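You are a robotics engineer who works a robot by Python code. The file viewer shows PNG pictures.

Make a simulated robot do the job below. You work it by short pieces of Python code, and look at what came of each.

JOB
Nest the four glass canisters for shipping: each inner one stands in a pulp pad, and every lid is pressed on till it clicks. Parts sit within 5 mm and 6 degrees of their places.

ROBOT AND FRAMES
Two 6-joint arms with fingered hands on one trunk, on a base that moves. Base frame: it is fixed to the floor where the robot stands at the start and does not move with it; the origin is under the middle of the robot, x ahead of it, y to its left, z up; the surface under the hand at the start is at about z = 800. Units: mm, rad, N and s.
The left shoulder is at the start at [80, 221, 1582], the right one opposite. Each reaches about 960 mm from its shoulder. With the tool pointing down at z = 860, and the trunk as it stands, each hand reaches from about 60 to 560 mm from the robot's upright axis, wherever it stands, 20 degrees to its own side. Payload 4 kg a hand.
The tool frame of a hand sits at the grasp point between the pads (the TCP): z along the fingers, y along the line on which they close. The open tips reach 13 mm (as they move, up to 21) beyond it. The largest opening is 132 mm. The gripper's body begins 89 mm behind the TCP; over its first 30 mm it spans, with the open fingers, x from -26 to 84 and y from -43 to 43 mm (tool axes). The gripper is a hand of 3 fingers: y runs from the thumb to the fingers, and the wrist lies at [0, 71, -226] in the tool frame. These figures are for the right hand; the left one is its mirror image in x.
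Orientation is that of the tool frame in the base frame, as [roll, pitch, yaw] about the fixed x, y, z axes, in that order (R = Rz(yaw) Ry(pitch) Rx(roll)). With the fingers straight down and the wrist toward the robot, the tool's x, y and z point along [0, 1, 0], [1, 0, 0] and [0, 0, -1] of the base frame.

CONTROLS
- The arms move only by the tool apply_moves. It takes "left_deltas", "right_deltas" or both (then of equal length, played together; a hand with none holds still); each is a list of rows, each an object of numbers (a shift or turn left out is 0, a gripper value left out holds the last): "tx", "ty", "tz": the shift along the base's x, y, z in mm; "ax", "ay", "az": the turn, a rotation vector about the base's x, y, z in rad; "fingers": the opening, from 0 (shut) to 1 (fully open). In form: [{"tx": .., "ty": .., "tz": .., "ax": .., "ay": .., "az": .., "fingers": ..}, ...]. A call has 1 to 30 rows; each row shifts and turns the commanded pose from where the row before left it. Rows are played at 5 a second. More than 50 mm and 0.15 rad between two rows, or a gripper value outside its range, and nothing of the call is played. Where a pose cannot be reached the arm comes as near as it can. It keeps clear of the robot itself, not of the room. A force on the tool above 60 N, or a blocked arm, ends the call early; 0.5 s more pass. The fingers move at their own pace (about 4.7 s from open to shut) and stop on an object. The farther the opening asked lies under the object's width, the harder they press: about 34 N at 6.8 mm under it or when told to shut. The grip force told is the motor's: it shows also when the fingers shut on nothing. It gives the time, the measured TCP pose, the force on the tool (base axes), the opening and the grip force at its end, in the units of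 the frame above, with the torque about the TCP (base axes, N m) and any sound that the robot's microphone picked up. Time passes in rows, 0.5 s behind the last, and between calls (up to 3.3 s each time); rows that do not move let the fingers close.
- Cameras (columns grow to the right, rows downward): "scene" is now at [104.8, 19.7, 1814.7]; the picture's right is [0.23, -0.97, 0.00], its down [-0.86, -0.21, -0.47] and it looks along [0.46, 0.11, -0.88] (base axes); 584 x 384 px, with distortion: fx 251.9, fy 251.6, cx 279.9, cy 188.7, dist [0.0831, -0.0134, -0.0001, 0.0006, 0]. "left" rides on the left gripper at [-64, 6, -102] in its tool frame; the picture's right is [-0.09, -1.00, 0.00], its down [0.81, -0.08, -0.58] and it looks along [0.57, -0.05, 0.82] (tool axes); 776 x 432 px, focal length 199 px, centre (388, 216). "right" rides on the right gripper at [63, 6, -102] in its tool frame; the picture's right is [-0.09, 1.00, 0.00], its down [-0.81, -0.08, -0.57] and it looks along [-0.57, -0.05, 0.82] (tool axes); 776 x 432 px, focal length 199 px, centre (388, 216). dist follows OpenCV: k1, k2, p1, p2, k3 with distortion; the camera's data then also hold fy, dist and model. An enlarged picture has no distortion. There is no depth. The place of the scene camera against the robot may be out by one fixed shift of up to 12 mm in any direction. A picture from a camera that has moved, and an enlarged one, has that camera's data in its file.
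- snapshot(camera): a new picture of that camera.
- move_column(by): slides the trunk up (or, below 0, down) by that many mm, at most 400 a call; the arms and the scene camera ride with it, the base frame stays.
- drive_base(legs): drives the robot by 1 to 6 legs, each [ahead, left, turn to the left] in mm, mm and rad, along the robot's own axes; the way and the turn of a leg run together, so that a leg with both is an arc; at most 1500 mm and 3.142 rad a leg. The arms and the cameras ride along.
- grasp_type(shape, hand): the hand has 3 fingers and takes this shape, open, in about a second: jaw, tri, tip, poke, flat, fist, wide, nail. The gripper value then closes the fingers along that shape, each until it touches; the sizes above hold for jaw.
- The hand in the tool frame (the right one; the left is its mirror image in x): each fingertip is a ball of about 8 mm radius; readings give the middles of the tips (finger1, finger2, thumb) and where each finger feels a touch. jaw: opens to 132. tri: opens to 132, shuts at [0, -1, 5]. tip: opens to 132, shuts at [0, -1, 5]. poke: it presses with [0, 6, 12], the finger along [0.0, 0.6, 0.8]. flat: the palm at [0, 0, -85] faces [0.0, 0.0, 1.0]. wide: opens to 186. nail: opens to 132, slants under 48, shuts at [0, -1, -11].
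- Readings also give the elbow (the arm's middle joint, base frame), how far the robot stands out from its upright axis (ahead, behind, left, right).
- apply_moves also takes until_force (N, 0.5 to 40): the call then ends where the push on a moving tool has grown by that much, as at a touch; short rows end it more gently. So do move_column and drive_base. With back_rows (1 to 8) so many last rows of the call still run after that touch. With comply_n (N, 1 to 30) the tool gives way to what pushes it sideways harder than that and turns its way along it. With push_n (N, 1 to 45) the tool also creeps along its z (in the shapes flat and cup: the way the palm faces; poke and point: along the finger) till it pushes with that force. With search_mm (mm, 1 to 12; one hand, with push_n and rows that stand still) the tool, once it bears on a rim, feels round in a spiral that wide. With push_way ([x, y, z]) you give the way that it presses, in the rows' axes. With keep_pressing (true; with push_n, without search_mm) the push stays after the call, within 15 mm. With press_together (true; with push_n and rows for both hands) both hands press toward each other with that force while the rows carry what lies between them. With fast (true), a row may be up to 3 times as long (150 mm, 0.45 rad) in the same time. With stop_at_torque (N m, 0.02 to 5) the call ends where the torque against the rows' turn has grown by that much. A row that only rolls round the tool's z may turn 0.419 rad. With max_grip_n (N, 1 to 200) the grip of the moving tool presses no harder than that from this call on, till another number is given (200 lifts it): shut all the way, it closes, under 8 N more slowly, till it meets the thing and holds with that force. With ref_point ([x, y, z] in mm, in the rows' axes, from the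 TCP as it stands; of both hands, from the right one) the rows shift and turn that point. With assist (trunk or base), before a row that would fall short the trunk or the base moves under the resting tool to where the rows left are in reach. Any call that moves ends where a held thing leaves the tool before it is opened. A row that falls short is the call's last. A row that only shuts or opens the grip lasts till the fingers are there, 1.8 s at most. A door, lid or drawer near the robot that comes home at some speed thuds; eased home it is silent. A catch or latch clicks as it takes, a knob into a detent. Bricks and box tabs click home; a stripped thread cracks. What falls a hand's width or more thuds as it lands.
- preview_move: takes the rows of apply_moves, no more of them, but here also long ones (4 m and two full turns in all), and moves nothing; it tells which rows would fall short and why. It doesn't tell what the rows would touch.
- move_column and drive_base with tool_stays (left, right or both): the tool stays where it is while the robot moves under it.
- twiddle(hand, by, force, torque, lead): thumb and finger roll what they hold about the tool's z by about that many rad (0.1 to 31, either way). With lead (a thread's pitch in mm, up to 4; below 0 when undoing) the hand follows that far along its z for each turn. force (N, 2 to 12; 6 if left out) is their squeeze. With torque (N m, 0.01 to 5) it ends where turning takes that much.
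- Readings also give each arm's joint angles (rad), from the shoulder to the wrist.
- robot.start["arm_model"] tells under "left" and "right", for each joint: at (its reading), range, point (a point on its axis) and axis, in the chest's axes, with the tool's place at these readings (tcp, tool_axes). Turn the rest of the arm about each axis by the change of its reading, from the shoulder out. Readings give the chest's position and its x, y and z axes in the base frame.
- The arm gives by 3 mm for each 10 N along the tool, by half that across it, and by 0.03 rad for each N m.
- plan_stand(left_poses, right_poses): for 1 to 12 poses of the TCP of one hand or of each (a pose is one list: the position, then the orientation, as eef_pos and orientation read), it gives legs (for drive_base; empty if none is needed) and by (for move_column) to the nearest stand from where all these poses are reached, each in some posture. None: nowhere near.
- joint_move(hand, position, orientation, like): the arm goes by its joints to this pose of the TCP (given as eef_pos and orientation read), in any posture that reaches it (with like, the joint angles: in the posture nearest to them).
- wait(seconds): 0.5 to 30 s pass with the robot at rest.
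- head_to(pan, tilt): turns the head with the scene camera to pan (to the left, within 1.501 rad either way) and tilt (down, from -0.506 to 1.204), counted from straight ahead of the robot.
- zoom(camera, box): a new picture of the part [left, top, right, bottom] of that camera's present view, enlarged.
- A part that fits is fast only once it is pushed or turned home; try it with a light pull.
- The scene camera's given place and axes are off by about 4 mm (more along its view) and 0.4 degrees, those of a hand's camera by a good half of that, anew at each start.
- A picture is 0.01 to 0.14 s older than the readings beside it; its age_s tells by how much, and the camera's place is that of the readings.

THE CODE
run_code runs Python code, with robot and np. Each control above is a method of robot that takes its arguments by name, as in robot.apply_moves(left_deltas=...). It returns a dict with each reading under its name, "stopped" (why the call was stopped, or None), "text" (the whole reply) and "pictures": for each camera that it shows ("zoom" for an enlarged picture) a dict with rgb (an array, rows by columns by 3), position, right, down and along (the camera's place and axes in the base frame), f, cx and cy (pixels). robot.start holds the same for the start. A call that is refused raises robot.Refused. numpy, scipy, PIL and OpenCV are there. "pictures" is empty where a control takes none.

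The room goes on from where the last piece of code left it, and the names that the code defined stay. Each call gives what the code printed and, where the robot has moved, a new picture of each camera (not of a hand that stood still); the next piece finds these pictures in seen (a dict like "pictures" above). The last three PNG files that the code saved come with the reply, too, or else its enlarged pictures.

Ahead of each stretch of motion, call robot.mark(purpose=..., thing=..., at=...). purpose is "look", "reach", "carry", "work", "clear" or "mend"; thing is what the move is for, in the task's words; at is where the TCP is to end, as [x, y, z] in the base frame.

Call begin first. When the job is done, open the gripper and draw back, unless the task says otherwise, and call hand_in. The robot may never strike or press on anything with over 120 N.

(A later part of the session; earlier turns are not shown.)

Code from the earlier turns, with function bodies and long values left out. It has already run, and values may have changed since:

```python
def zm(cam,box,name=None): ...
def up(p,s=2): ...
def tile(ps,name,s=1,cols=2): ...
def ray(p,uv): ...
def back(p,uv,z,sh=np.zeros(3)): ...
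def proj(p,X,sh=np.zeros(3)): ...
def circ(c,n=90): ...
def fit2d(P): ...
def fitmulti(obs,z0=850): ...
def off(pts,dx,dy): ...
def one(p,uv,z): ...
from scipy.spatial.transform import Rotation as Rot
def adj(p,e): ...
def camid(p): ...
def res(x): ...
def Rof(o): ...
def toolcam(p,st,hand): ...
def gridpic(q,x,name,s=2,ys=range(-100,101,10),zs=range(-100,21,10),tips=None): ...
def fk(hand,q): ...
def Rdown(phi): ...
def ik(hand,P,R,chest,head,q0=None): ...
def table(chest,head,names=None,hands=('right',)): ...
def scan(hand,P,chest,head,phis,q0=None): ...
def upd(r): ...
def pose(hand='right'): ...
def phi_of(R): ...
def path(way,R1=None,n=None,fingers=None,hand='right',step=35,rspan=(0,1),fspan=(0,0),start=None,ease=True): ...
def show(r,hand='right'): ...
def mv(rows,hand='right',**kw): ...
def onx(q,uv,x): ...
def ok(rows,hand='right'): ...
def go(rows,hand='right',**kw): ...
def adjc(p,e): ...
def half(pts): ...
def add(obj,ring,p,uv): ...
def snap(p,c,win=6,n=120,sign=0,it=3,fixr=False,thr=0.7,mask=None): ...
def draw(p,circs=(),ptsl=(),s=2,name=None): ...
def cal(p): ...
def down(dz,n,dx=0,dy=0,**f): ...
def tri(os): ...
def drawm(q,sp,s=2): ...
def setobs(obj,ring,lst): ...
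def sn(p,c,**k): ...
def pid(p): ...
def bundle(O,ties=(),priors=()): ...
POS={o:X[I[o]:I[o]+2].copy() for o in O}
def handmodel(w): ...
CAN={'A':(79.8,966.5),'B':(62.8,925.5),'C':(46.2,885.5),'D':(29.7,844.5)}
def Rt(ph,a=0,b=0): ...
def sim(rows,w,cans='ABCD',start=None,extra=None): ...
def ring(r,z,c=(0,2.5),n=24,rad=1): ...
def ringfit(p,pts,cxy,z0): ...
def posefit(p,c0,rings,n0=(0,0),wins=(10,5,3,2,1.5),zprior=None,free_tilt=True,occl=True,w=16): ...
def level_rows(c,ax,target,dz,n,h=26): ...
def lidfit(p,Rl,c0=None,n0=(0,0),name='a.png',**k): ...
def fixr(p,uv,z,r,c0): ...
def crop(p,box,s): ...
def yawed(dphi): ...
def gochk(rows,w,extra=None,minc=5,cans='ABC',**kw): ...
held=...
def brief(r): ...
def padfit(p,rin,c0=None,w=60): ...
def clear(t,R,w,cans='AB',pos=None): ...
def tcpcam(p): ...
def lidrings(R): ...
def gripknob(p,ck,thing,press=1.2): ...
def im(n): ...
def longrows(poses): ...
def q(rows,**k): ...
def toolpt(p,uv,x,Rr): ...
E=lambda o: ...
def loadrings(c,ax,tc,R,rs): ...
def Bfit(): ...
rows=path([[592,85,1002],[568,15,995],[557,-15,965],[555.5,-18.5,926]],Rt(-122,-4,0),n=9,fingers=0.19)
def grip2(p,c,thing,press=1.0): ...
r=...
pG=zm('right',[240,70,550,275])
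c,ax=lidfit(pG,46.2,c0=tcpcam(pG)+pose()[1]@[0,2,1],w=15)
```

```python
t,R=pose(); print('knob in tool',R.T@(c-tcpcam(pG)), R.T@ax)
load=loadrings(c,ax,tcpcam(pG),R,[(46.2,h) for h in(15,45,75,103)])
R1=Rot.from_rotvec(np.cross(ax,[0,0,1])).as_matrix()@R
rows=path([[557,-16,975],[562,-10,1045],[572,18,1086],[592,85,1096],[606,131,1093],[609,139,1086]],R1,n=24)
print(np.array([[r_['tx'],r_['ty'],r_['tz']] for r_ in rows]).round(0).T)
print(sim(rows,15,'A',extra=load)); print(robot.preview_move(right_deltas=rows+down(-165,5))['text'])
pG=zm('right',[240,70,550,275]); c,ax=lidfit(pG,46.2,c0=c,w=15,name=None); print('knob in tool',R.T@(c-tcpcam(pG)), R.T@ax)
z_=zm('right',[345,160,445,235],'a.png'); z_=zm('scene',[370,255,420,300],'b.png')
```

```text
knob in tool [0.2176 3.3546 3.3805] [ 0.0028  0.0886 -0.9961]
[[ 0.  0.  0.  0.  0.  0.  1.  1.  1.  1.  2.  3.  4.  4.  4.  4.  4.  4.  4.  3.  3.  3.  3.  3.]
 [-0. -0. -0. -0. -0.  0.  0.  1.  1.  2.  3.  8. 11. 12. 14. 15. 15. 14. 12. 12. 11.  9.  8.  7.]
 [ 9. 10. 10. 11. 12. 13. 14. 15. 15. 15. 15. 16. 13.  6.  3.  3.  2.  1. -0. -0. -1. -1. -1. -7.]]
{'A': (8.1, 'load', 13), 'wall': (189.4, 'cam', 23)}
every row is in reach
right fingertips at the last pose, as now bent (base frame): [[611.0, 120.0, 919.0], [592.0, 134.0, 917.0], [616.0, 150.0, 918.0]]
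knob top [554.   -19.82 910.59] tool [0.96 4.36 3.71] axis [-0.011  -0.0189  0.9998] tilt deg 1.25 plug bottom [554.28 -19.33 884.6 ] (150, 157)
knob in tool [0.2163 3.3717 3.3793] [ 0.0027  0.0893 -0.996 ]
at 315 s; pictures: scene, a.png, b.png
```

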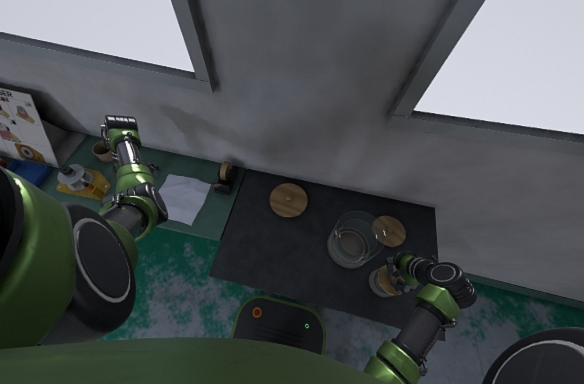

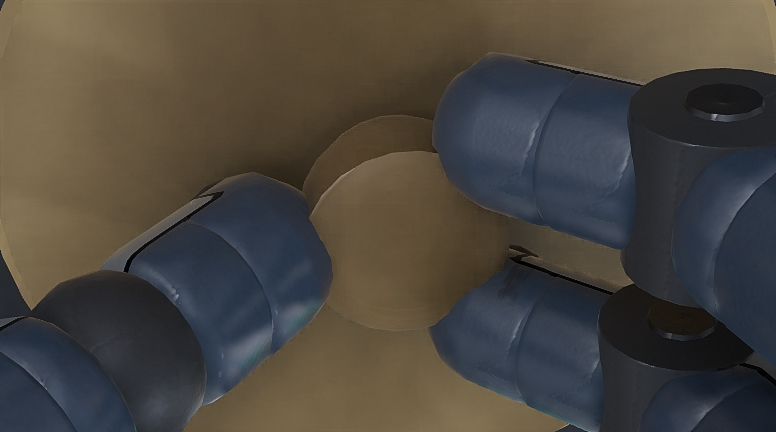

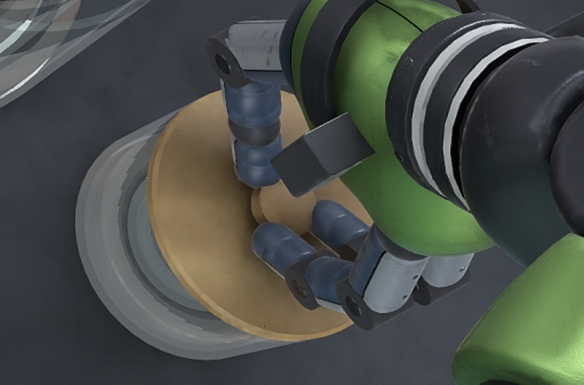

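```python
r=upd(robot.wait(seconds=1.5))
pG=zm('right',[240,70,550,275]); c,ax=lidfit(pG,46.2,c0=c,w=15,name=None); t,R=pose(); k=R.T@(c-tcpcam(pG)); print('knob in tool',k, R.T@ax)
if k[2]<3.6:
    rows=path([[556,-17,980],[560,-13,1052],[571,15,1092],[592,85,1100],[606,131,1095],[609,139,1087]],R1,n=24)
    r=gochk(rows,15,extra=load,cans='A'); brief(r)
    pG=zm('right',[240,50,550,275]); t,R=pose(); c,ax=lidfit(pG,46.2,c0=tcpcam(pG)+R@k,w=15); print('knob in tool',R.T@(c-tcpcam(pG)), R.T@ax)
```

```text
knob top [553.99 -19.82 910.47] tool [1.02 4.45 3.74] axis [-0.0104 -0.0193  0.9998] tilt deg 1.26 plug bottom [554.26 -19.32 884.48] (148, 156)
knob in tool [0.2163 3.3758 3.3965] [ 0.0034  0.0894 -0.996 ]
{'A': (14.9, 'load', 13), 'wall': (189.4, 'cam', 23)}
stopped: None
  eef_pos [609.9, 138.1, 1087.6]
  orientation [3.053, -0.002, -0.558]
  contact_force [0.2, 0.6, -4.2]
  torque [0.02, 0.01, 0.02]
  width 15.0
  grasp_force 34.2
  fingertips [[12.4, 15.1, 4.4], [-12.9, 12.4, 5.1], [-0.3, -12.5, 3.0]]
  joint angles [-0.007, -0.086, 0.0, 2.265, 0.354, -1.663, 2.621]
  * right_touch [[8.9, 12.1, 4.7], [-7.6, 9.2, 4.0], [-0.3, -8.0, 3.3]]
  * right joints allow a turn about the tool's z of [0.349, -0.698]
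321.8 [609.9, 138.1, 1087.6] w 15.0 g 34.2 F [0.2, 0.6, -4.2] T [0.02, 0.01, 0.02] 
   tips [[12.4, 15.1, 4.4], [-12.9, 12.4, 5.1], [-0.3, -12.5, 3.0]] touch [[8.9, 12.1, 4.7], [-7.6, 9.2, 4.0], [-0.3, -8.0, 3.3]]  
knob top [ 608.23  135.82 1083.94] tool [-0.22  2.48  3.9 ] axis [ 0.0082 -0.001   1.    ] tilt deg 0.48 plug bottom [ 608.02  135.85 1057.94] (144, 155)
knob in tool [0.3942 3.377  3.3636] [ 0.0095  0.085  -0.9963]
at 322 s; pictures: scene, right, a.png
```

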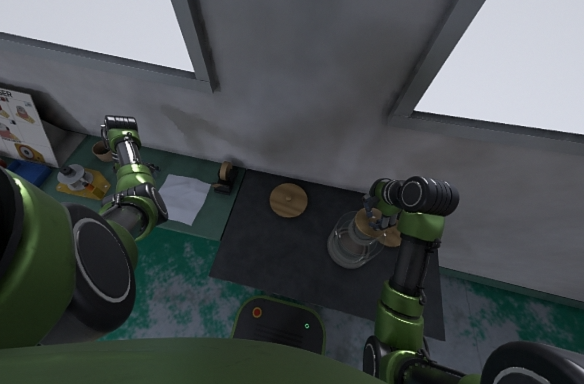

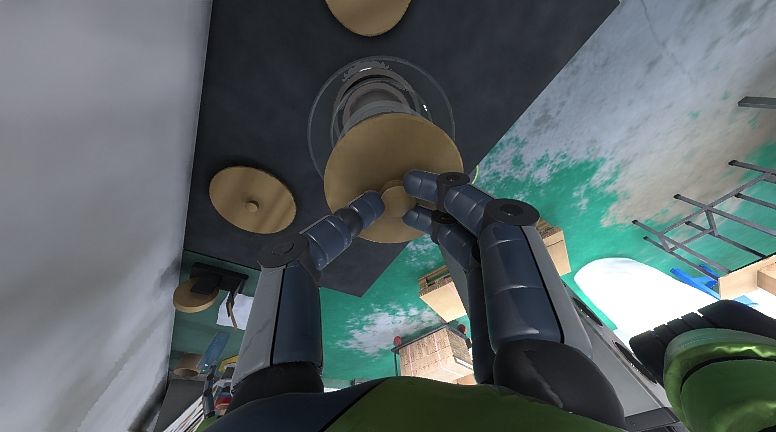

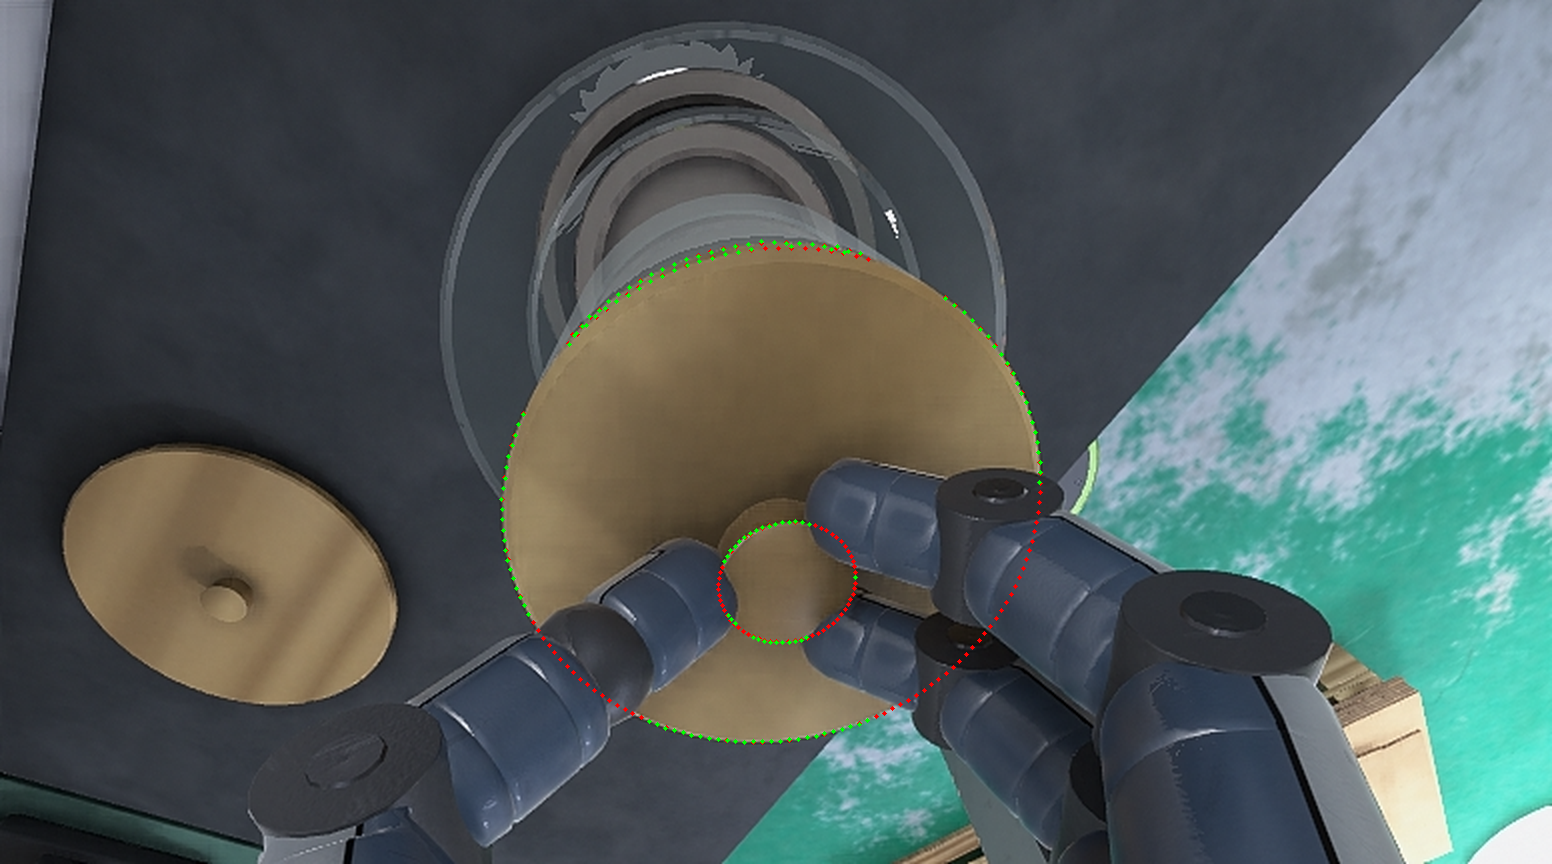

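```python
t,R=pose()
rows=path([t+[0,0,-70],t+[0,0,-144]],R,n=13)
r=gochk(rows,15,extra=load,cans='AB'); brief(r)
pG=zm('right',[240,50,550,275]); t,R=pose(); c,ax=lidfit(pG,46.2,c0=tcpcam(pG)+R@k,w=15,name=None); print('bottom',c-104*ax)
pA=zm('right',[170,10,610,300])
cA,eA=snap(cal(pA),(607,137.5,965,79.8),win=6,sign=-1); cB,eB=snap(cal(pA),(607,135.5,934,62.9),win=5,sign=-1); cP,eP=snap(cal(pG),(607,137,828,50.1),win=5,sign=1,mask=lambda uv:uv[:,1]<130)
print(cA.round(2),len(eA),cB.round(2),len(eB),cP.round(2),len(eP),tcpcam(pA))
draw(cal(pA),[cP],[eA,eB],name='a.png');
```

```text
{'A': (21.8, 't2', 12), 'B': (13.0, 'load', 6), 'wall': (188.9, 'cam', 0)}
stopped: None
  eef_pos [609.0, 138.1, 944.2]
  orientation [3.054, -0.002, -0.558]
  contact_force [0.0, -0.5, -3.8]
  torque [0.03, -0.04, -0.01]
  width 15.1
  grasp_force 33.9
  fingertips [[12.4, 15.1, 4.4], [-12.9, 12.4, 5.1], [-0.3, -12.5, 3.0]]
  joint angles [-0.009, -0.195, 0.0, 1.932, 0.374, -1.246, 2.464]
  * right_touch [[8.1, 10.3, 4.4], [-7.8, 9.0, 4.6], [0.4, -8.3, 3.1]]
  * right joints allow a turn about the tool's z of [0.349, -1.222]
324.9 [609.0, 138.1, 944.2] w 15.1 g 33.9 F [0.0, -0.5, -3.8] T [0.03, -0.04, -0.01] 
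   tips [[12.4, 15.1, 4.4], [-12.9, 12.4, 5.1], [-0.3, -12.5, 3.0]] touch [[8.1, 10.3, 4.4], [-7.8, 9.0, 4.6], [0.4, -8.3, 3.1]]  
knob top [607.45 136.38 940.53] tool [-0.42  1.95  3.85] axis [ 0.0146 -0.0025  0.9999] tilt deg 0.85 plug bottom [607.07 136.45 914.54] (145, 155)
bottom [605.9261 136.6375 836.5449]
[607.35 137.53 965.    79.54] 54 [607.51 135.66 934.    62.48] 80 [607.7  137.02 828.    49.86] 34 [608.7834 139.4231 943.5841]
at 325 s; pictures: scene, right, a.png
```

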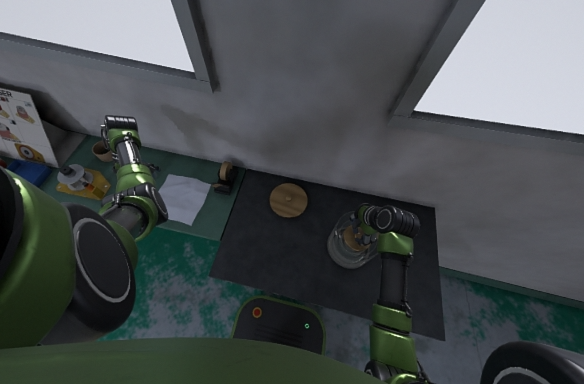

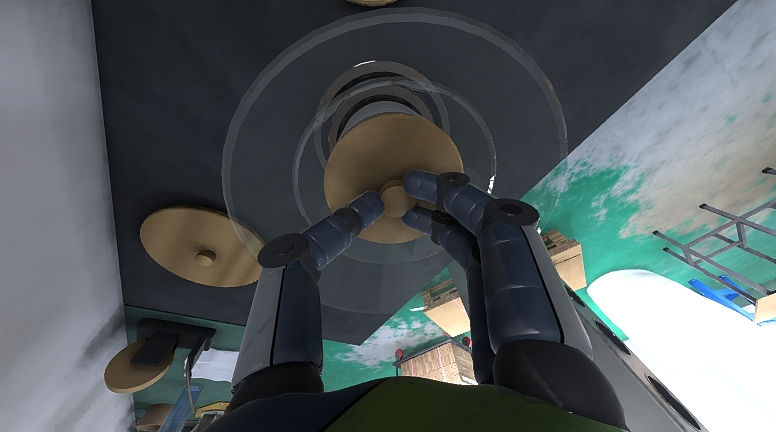

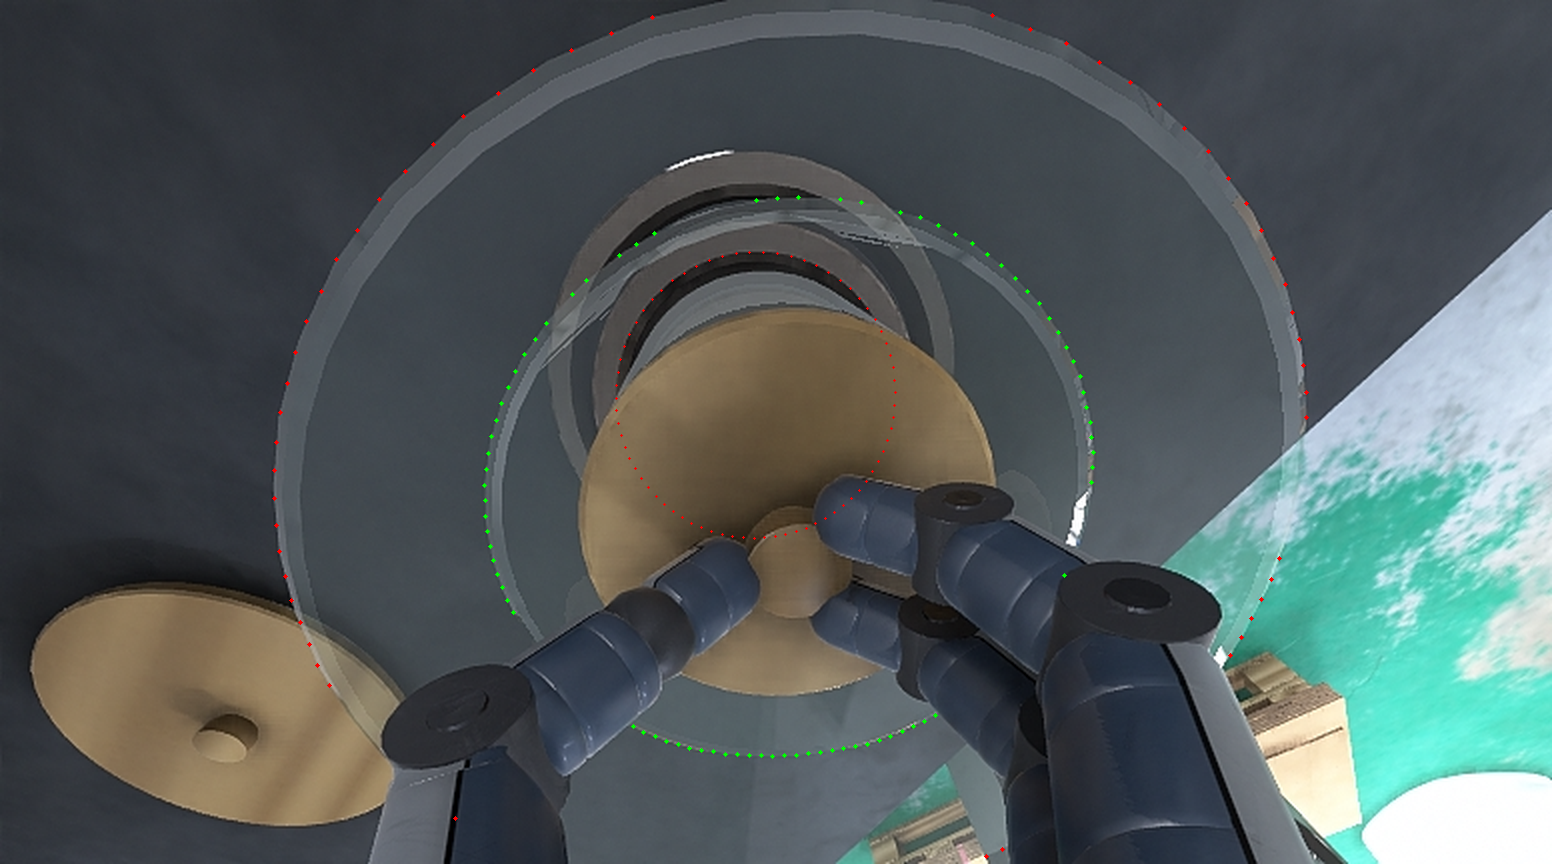

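```python
r=go(down(-11,3,0.6,0.1)+down(-11,8),until_force=6); brief(r)
pG=zm('right',[240,50,550,275]); t,R=pose(); c,ax=lidfit(pG,46.2,c0=tcpcam(pG)+R@k,w=15)
```

```text
stopped: stopped in row 11 (right hand): the force on the tool changed by as much as was asked; the commanded pose now lies on the row's line, as far along as the tool got
  eef_pos [609.6, 138.8, 924.4]
  orientation [3.054, -0.002, -0.558]
  contact_force [-1.5, -0.6, -1.6]
  torque [0.04, 0.0, 0.0]
  width 15.1
  grasp_force 34.1
  fingertips [[12.4, 15.1, 4.4], [-11.9, 13.2, 4.5], [-0.3, -12.5, 3.0]]
  joint angles [-0.007, -0.194, 0.0, 1.876, 0.38, -1.196, 2.442]
  * right_touch [[7.8, 10.3, 4.0], [-8.5, 9.4, 3.9], [0.1, -7.8, 3.8]]
  * right joints allow a turn about the tool's z of [0.349, -1.222]
  * stopped in row 11 (right hand) the force on the tool changed by as much as was asked; the commanded pose now lies on the row's line, as far along as the tool got
327.9 [609.6, 138.8, 924.4] w 15.1 g 34.1 F [-1.5, -0.6, -1.6] T [0.04, 0.0, 0.0] 
   tips [[12.4, 15.1, 4.4], [-11.9, 13.2, 4.5], [-0.3, -12.5, 3.0]] touch [[7.8, 10.3, 4.0], [-8.5, 9.4, 3.9], [0.1, -7.8, 3.8]]  stopped in row 11 (right hand): the force on the tool changed by as much as was asked; the commanded pose now lies on the row's line, as far along as the tool got
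knob top [607.32 135.78 921.92] tool [-0.34  3.54  2.8 ] axis [0.009  0.0045 0.9999] tilt deg 0.58 plug bottom [607.08 135.66 895.93] (150, 155)
at 328 s; pictures: scene, right, a.png
```

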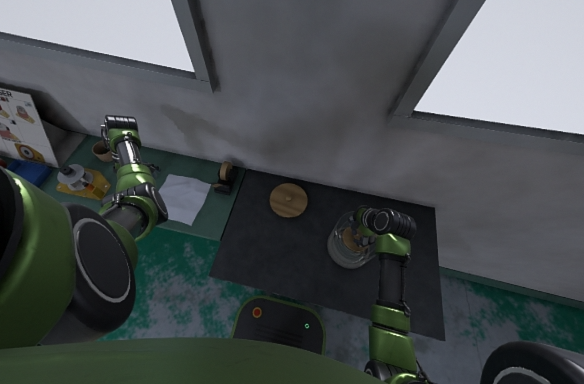

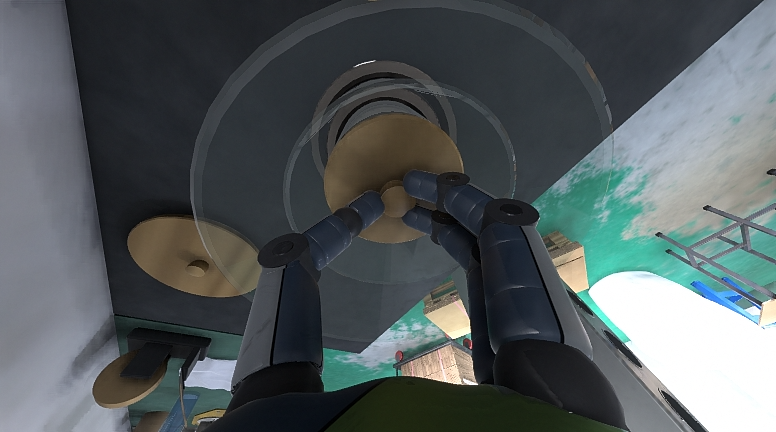

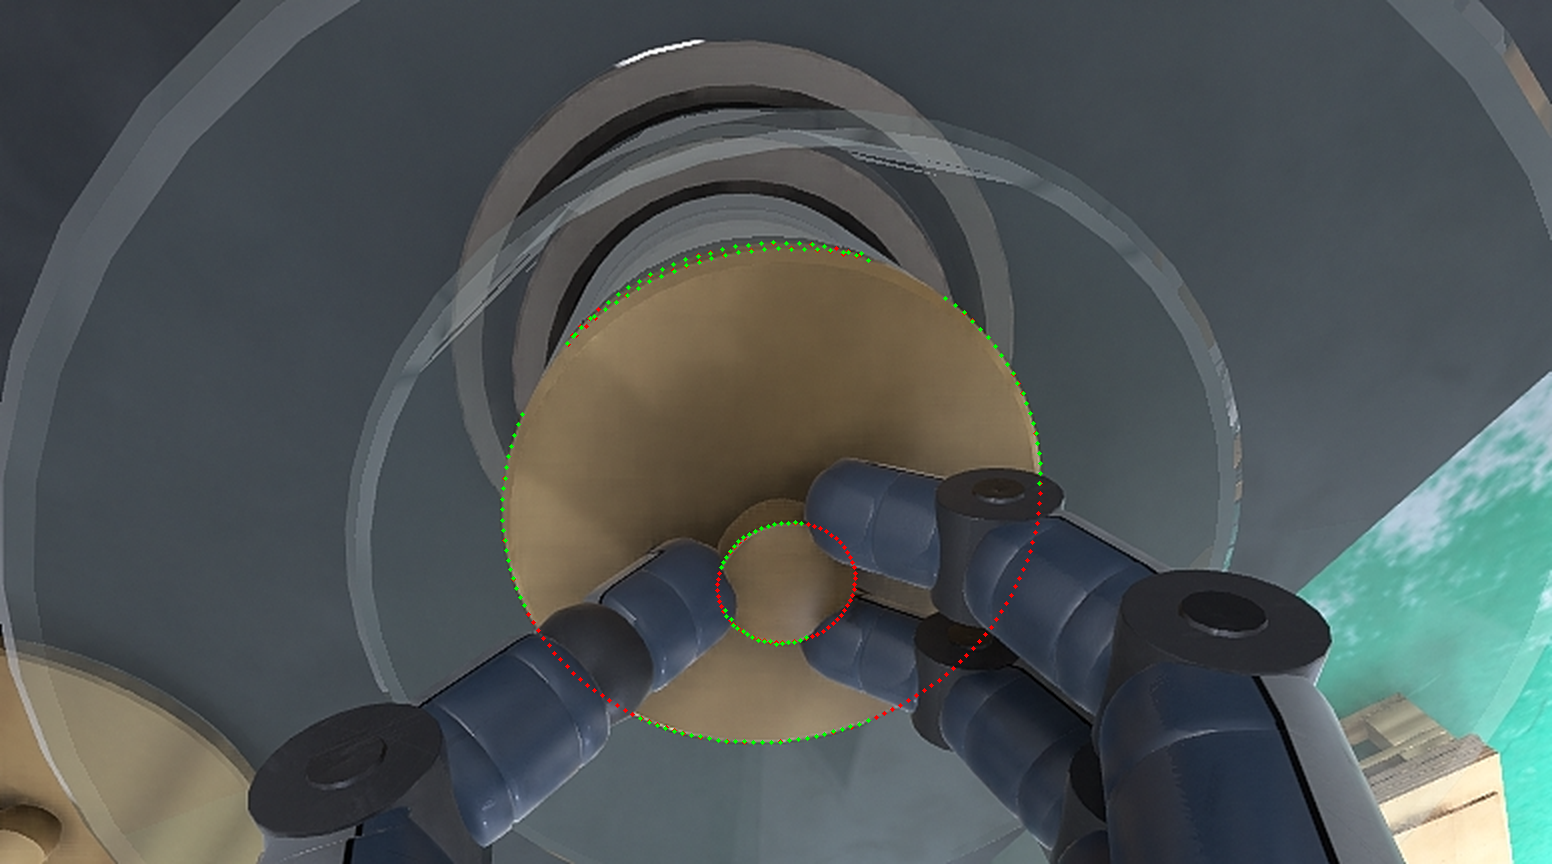

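```python
robot.mark(purpose='clear',thing='third canister',at=[609,138,996])
t,R=pose()
r=go([dict(fingers=0.21)]+path([t+[0,0,72]],R,n=4)); brief(r)
pA=zm('right',[220,20,570,260])
cA,eA=snap(cal(pA),(607,137.5,964.5,79.8),win=6,sign=-1); cB,eB=snap(cal(pA),(607,135.5,933.5,62.9),win=5,sign=-1)
print(cA.round(2),len(eA),cB.round(2),len(eB),tcpcam(pA))
c,ax=lidfit(pA,46.2,c0=np.array([607,136,922.]),w=28)
ps=zm('scene',[320,208,400,272]); draw(cal(ps),[],[],name='b.png');
```

```text
stopped: None
  eef_pos [609.9, 139.7, 997.0]
  orientation [3.054, -0.002, -0.558]
  contact_force [0.0, 0.6, -0.5]
  torque [-0.02, 0.01, 0.01]
  width 28.4
  grasp_force 0.0
  fingertips [[11.8, 21.6, 4.7], [-12.1, 22.1, 4.9], [0.5, -23.1, 3.7]]
  joint angles [-0.007, -0.175, 0.0, 2.068, 0.36, -1.393, 2.522]
  * right joints allow a turn about the tool's z of [0.349, -1.047]
330.2 [609.9, 139.7, 997.0] w 28.4 g 0.0 F [0.0, 0.6, -0.5] T [-0.02, 0.01, 0.01] 
   tips [[11.8, 21.6, 4.7], [-12.1, 22.1, 4.9], [0.5, -23.1, 3.7]] touch None  
[606.24 136.58 964.5   80.31] 78 [606.57 134.69 933.5   62.99] 74 [609.3834 138.7231 996.9841]
knob top [607.33 135.22 921.92] tool [ 0.04 -1.43 75.25] axis [0.002  0.0021 1.    ] tilt deg 0.17 plug bottom [607.28 135.16 895.92] (211, 219)
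at 330 s; pictures: scene, right, a.png, b.png
```

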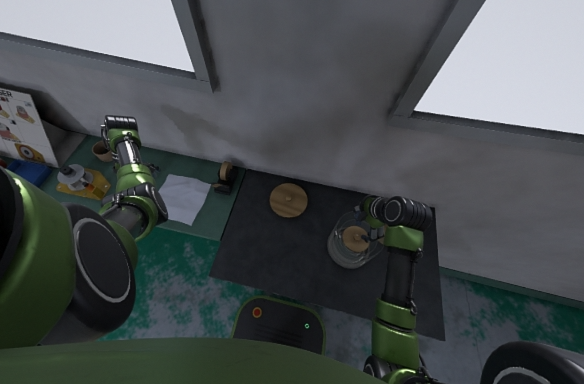

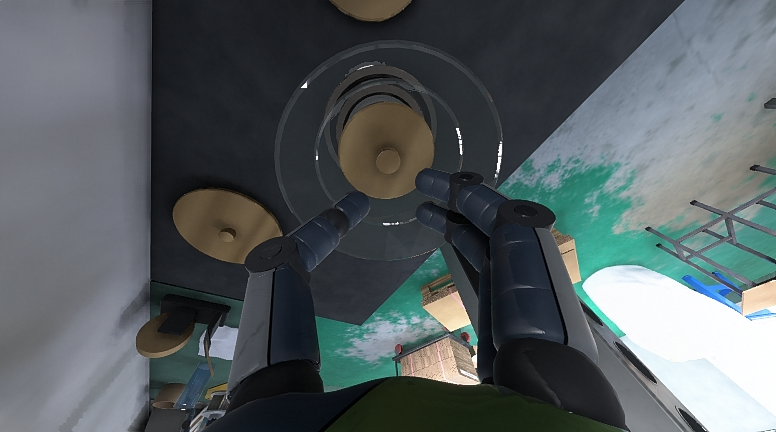

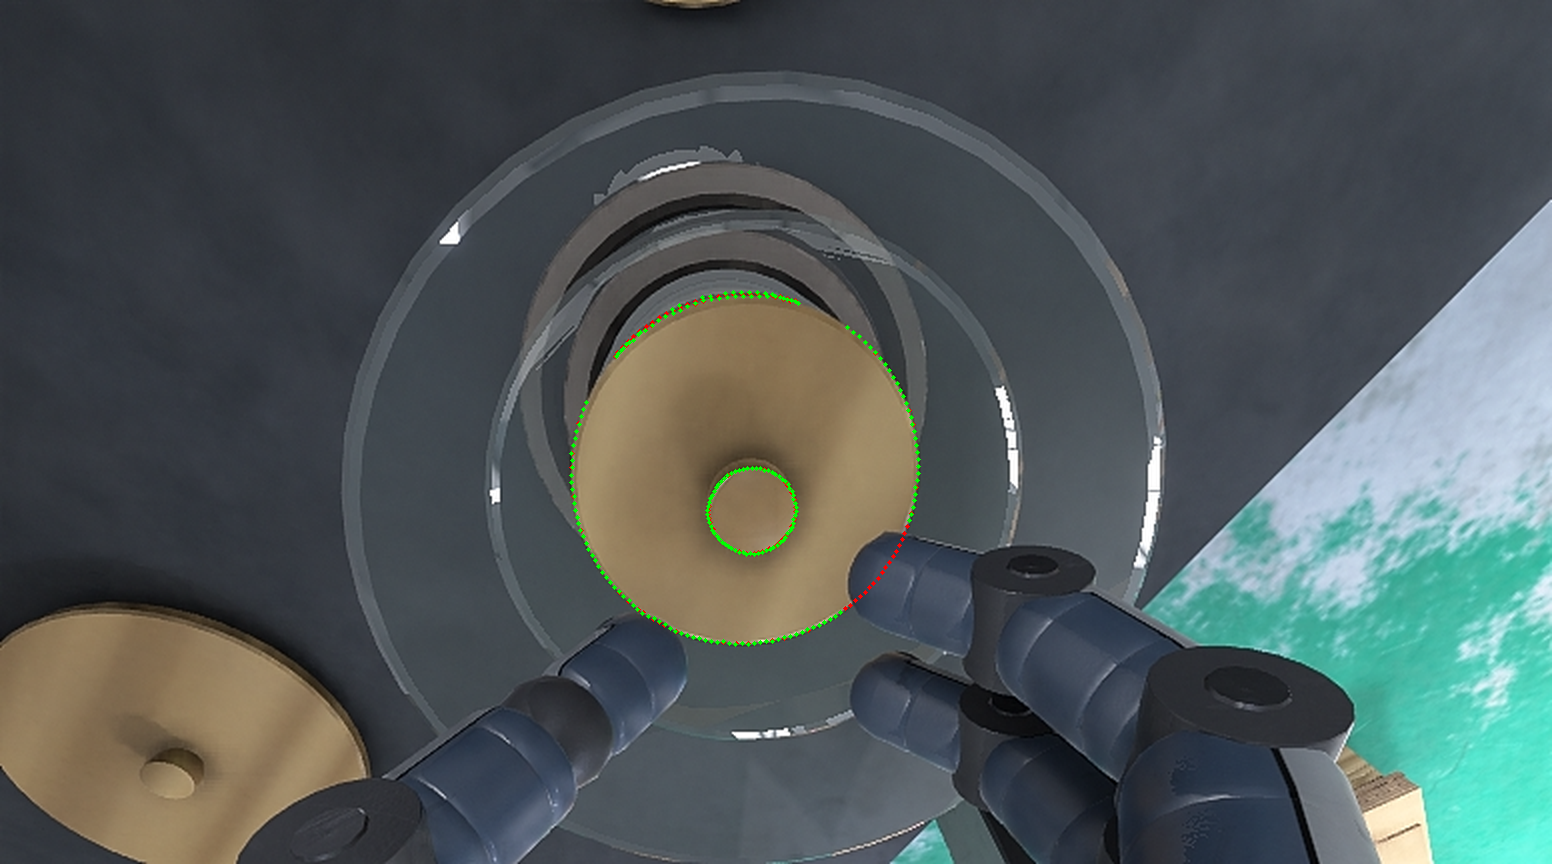

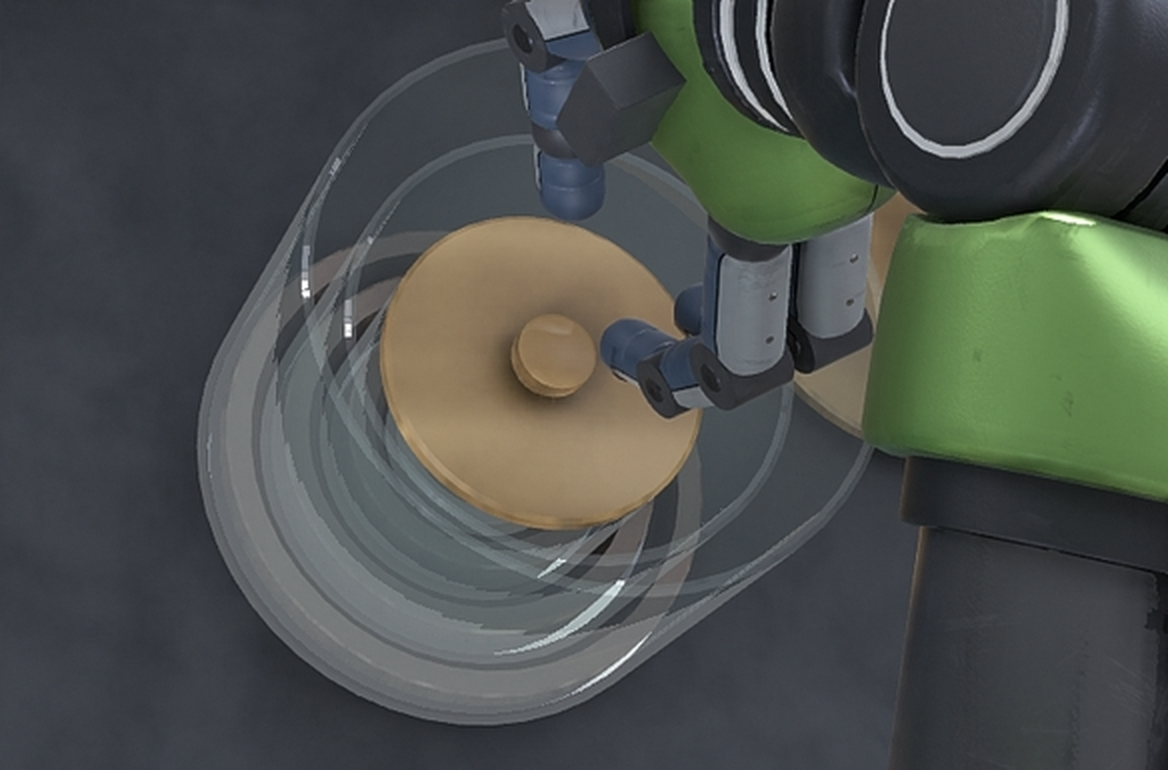

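```python
robot.mark(purpose='reach',thing='lid of the second-largest canister',at=[755,36,827])
rows=path([[660,105,1000],[722,60,980],[750,40,915],[755,36,848]],Rt(-122,-2,0),n=10,fingers=0.19)
r=gochk(rows,27,cans='A')
if r:
    pG=zm('right',[220,55,570,275]); c,ax=lidfit(pG,62.8,c0=np.array([753.5,33.5,826.]),w=25)
    print(tcpcam(pG))
    pN=zm('right',[310,260,470,390],'b.png')
```

```text
{'A': (18.2, 'f3', 3), 'wall': (92.8, 'cam', 9)}
stopped: None
  eef_pos [753.8, 34.6, 847.3]
  orientation [3.105, -0.001, -0.559]
  contact_force [0.2, 0.3, 0.0]
  torque [0.0, 0.04, -0.01]
  width 23.5
  grasp_force 0.0
  fingertips [[12.4, 20.9, 5.1], [-11.4, 19.5, 5.8], [0.0, -21.2, 4.7]]
  joint angles [0.368, 0.154, 0.0, 1.262, 0.627, -1.115, 1.923]
  * right joints allow a turn about the tool's z of [0.698, -5.236]
knob top [751.37  36.73 826.87] tool [-3.21 -1.26 20.39] axis [-0.0012  0.0014  1.    ] tilt deg 0.11 plug bottom [751.4   36.69 800.87] (222, 230)
[754.0978  34.862  848.4037]
at 333 s; pictures: scene, right, a.png, b.png
```

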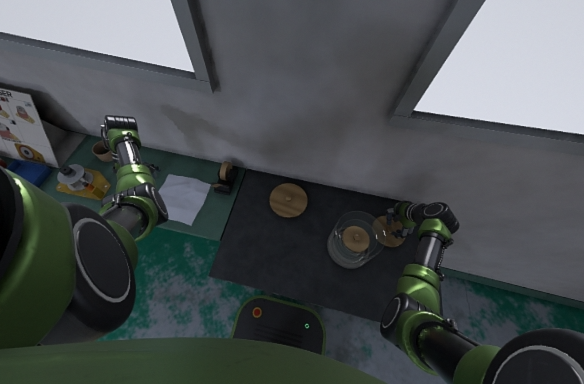

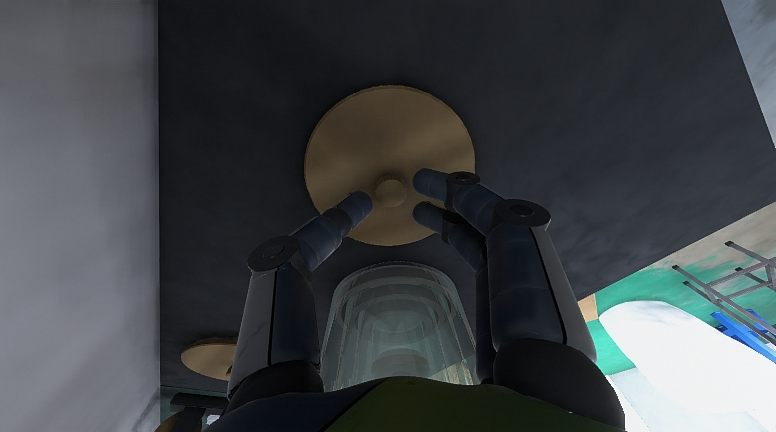

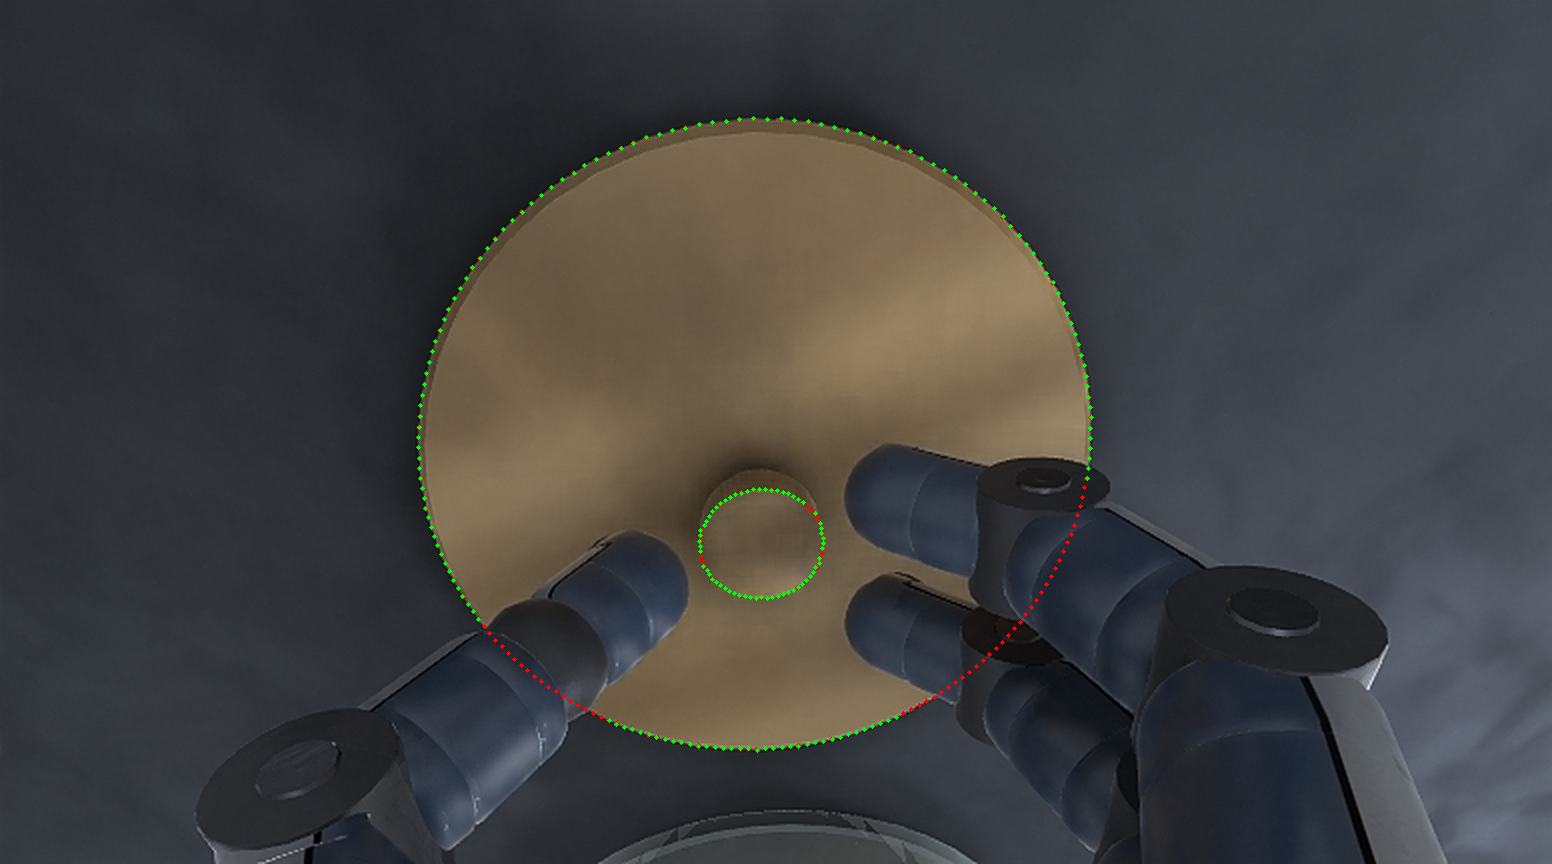

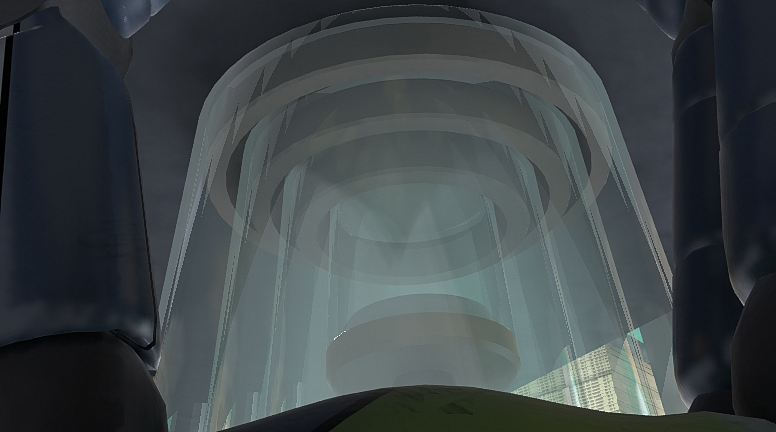

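```python
r=grip2(pG,c,'lid of the second-largest canister',press=1.5)
if held(r):
    pG=zm('right',[220,55,570,275]); t,R=pose(); c,ax=lidfit(pG,62.8,c0=tcpcam(pG)+R@[0,2.5,1.5],w=15,name=None); k=R.T@(c-tcpcam(pG)); print(k)
    load=loadrings(c,ax,tcpcam(pG),R,[(62.8,13),(62.8,20),(59,26)])
    robot.mark(purpose='carry',thing='lid of the second-largest canister',at=[608,137,956])
    rows=path([[t[0]+1,t[1],900],[746,42,980],[715,63,1018],[655,104,1022],[615,132,1015],[608,137,1005]],R,n=14)
    r=gochk(rows,15,extra=load,cans='A')
    if r:
        brief(r)
        pG=zm('right',[220,30,570,275]); t,R=pose(); c,ax=lidfit(pG,62.8,c0=tcpcam(pG)+R@k,w=15); k=R.T@(c-tcpcam(pG)); print(k)
        cA,eA=snap(cal(pG),(607,137,964.5,79.8),win=6,sign=-1,mask=lambda uv:uv[:,1]<170); print(cA.round(2),len(eA),fixr(cal(pG),eA,964.8,79.8,cA[:2]))
```

```text
shift [ -1.7   3.9 -20.6]
stopped: stopped in row 10 (right hand): the force on the tool changed by as much as was asked; the commanded pose now lies on the row's line, as far along as the tool got
  eef_pos [754.5, 39.1, 830.2]
  orientation [3.108, 0.001, -0.556]
  contact_force [-0.3, -0.5, 2.8]
  torque [0.05, -0.03, -0.02]
  width 24.5
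  grasp_force 0.1
  fingertips [[12.4, 20.9, 5.1], [-11.4, 19.5, 5.8], [0.0, -21.2, 4.7]]
  joint angles [0.358, 0.169, 0.0, 1.185, 0.646, -1.059, 1.888]
  * right_touch [None, None, [-0.4, -23.6, 14.2]]
  * right joints allow a turn about the tool's z of [0.698, -5.236]
  * stopped in row 10 (right hand) the force on the tool changed by as much as was asked; the commanded pose now lies on the row's line, as far along as the tool got
337.1 [753.9, 39.0, 827.5] w 14.0 g 34.2 F [0.33, 0.06, 1.16] T [-0.08, 0.04, 0.02] 
   tips [[12.0, 15.3, 5.4], [-11.4, 15.3, 3.4], [0.2, -12.2, 3.3]] touch [[7.3, 12.2, 5.2], [-7.6, 13.2, 4.1], [-0.4, -5.3, 2.8]]  
knob top [750.13  34.99 825.62] tool [-1.08  5.32  2.08] axis [ 0.0006 -0.0015  1.    ] tilt deg 0.09 plug bottom [750.11  35.03 799.62] (180, 193)
[-0.3524  4.5349  1.8519]
{'A': (15.6, 'load', 7), 'wall': (89.9, 'load', 2)}
stopped: None
  eef_pos [606.1, 136.5, 1004.5]
  orientation [3.107, -0.003, -0.559]
  contact_force [0.0, -0.4, -1.5]
  torque [0.0, 0.01, 0.04]
  width 13.9
  grasp_force 34.0
  fingertips [[12.0, 15.3, 5.4], [-12.1, 15.7, 3.5], [0.2, -12.2, 3.3]]
  joint angles [0.023, -0.206, 0.0, 2.114, 0.403, -1.374, 2.494]
  * right_touch [[8.6, 11.7, 5.0], [-7.6, 13.5, 4.3], [0.2, -6.5, 5.0]]
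  * right joints allow a turn about the tool's z of [0.349, -1.047]
340.4 [606.1, 136.5, 1004.5] w 13.9 g 34.0 F [0.0, -0.4, -1.5] T [0.0, 0.01, 0.04] 
   tips [[12.0, 15.3, 5.4], [-12.1, 15.7, 3.5], [0.2, -12.2, 3.3]] touch [[8.6, 11.7, 5.0], [-7.6, 13.5, 4.3], [0.2, -6.5, 5.0]]  
knob top [ 603.88  133.08 1003.13] tool [-0.07  4.03  1.51] axis [-0.0111 -0.0234  0.9997] tilt deg 1.49 plug bottom [604.17 133.68 977.14] (184, 191)
[-0.2319  4.8501  2.1204]
[607.28 137.58 964.5   79.93] 42 (array([607.35, 137.54]), np.float64(0.06))
at 340 s; pictures: scene, right, a.png
```

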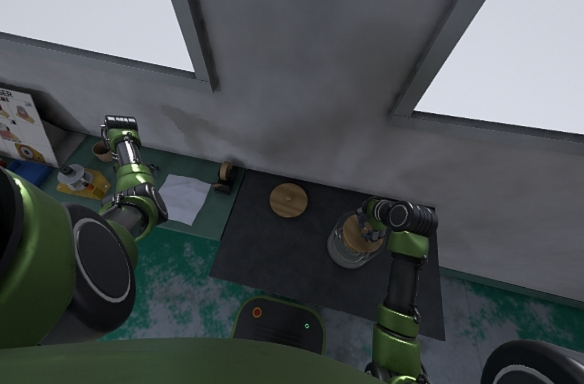

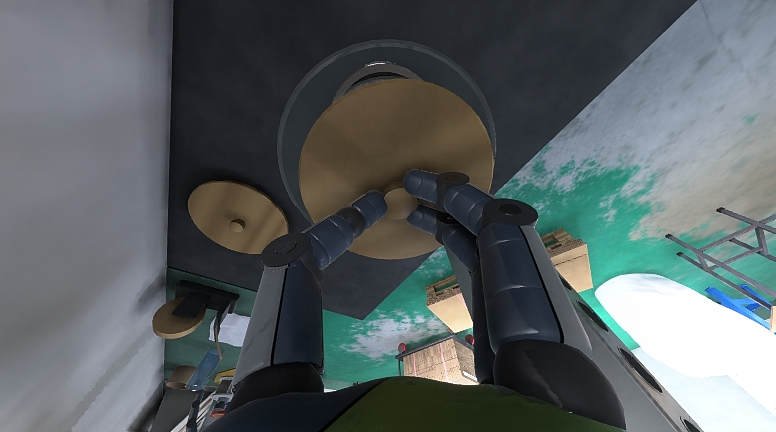

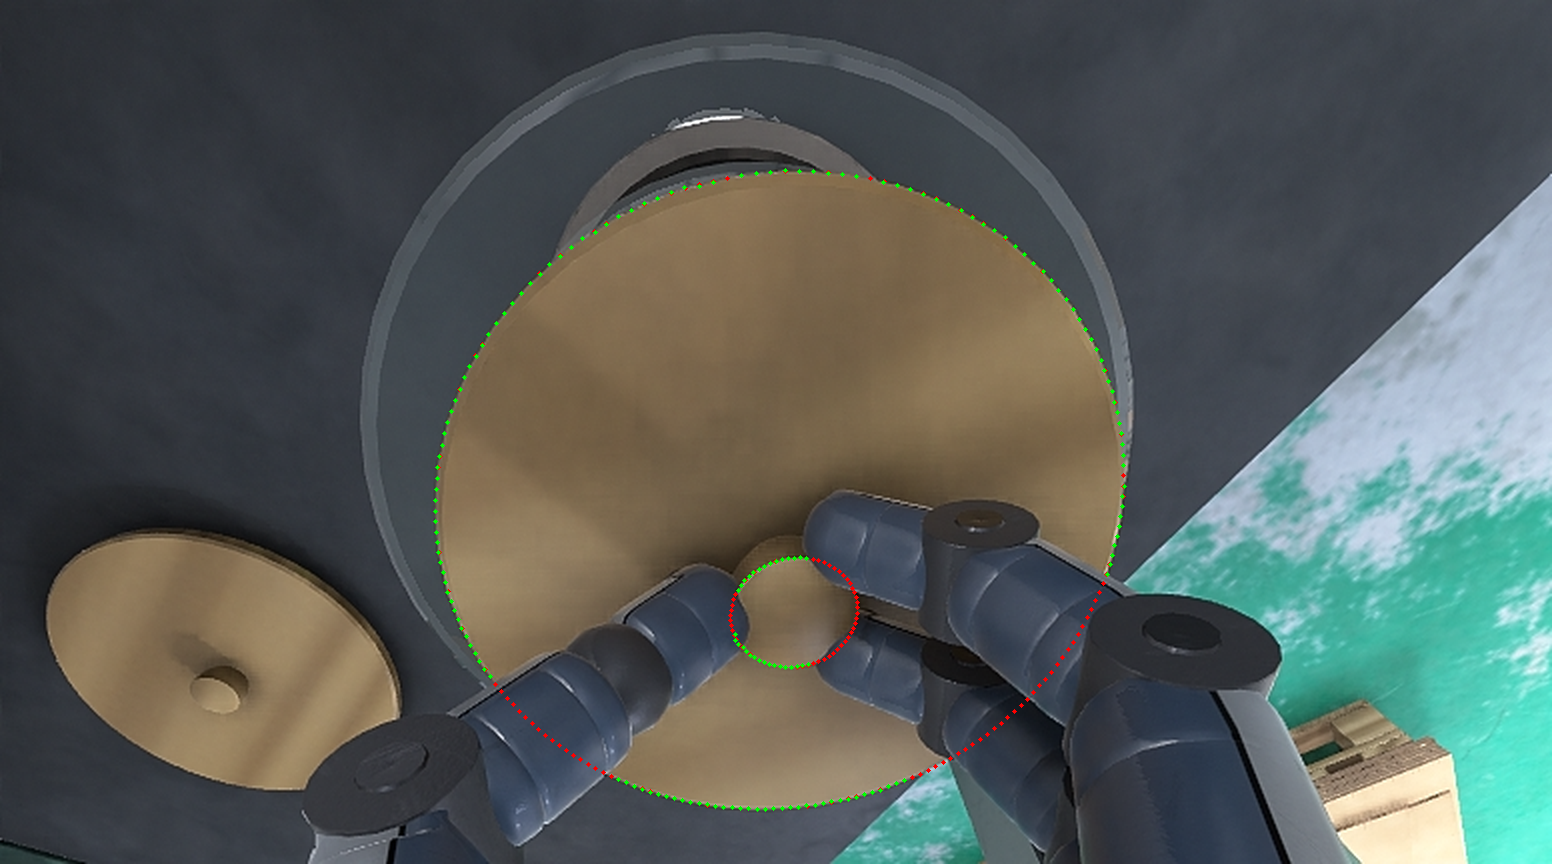

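```python
r=go(level_rows(c,ax,(607.5,135.7),-36,5))
pG=zm('right',[220,55,570,275]); t,R=pose(); c,ax=lidfit(pG,62.8,c0=tcpcam(pG)+R@k,w=15,name=None); k=R.T@(c-tcpcam(pG)); print(k)
pA=zm('right',[190,10,590,290])
cA,eA=snap(cal(pA),(607,137,964.8,79.8),win=6,sign=-1,mask=lambda uv:uv[:,1]<290); print(cA.round(2),len(eA),fixr(cal(pA),eA,964.8,79.8,cA[:2]))
draw(cal(pA),[(cA[0]+.15,cA[1]-1.85,934,62.9)],[eA],name='a.png');
```

```text
stopped: None
  eef_pos [612.1, 139.3, 969.2]
  orientation [3.082, -0.001, -0.558]
  contact_force [0.3, 0.1, -0.4]
  torque [0.02, 0.0, 0.01]
  width 13.9
  grasp_force 33.9
  fingertips [[12.0, 15.3, 5.4], [-12.6, 14.8, 4.2], [0.2, -12.2, 3.3]]
  joint angles [0.007, -0.199, 0.0, 2.005, 0.393, -1.293, 2.471]
  * right_touch [[8.6, 12.6, 4.6], [-7.6, 12.6, 3.9], [0.4, -6.2, 4.0]]
  * right joints allow a turn about the tool's z of [0.349, -1.047]
knob top [607.85 135.59 967.17] tool [-1.64  5.26  2.35] axis [ 0.0033 -0.0047  1.    ] tilt deg 0.33 plug bottom [607.76 135.72 941.17] (182, 193)
[-0.431   4.4205  1.9889]
[607.84 136.83 964.8   79.68] 57 (array([607.73, 136.93]), np.float64(0.11))
at 342 s; pictures: scene, right, a.png
```

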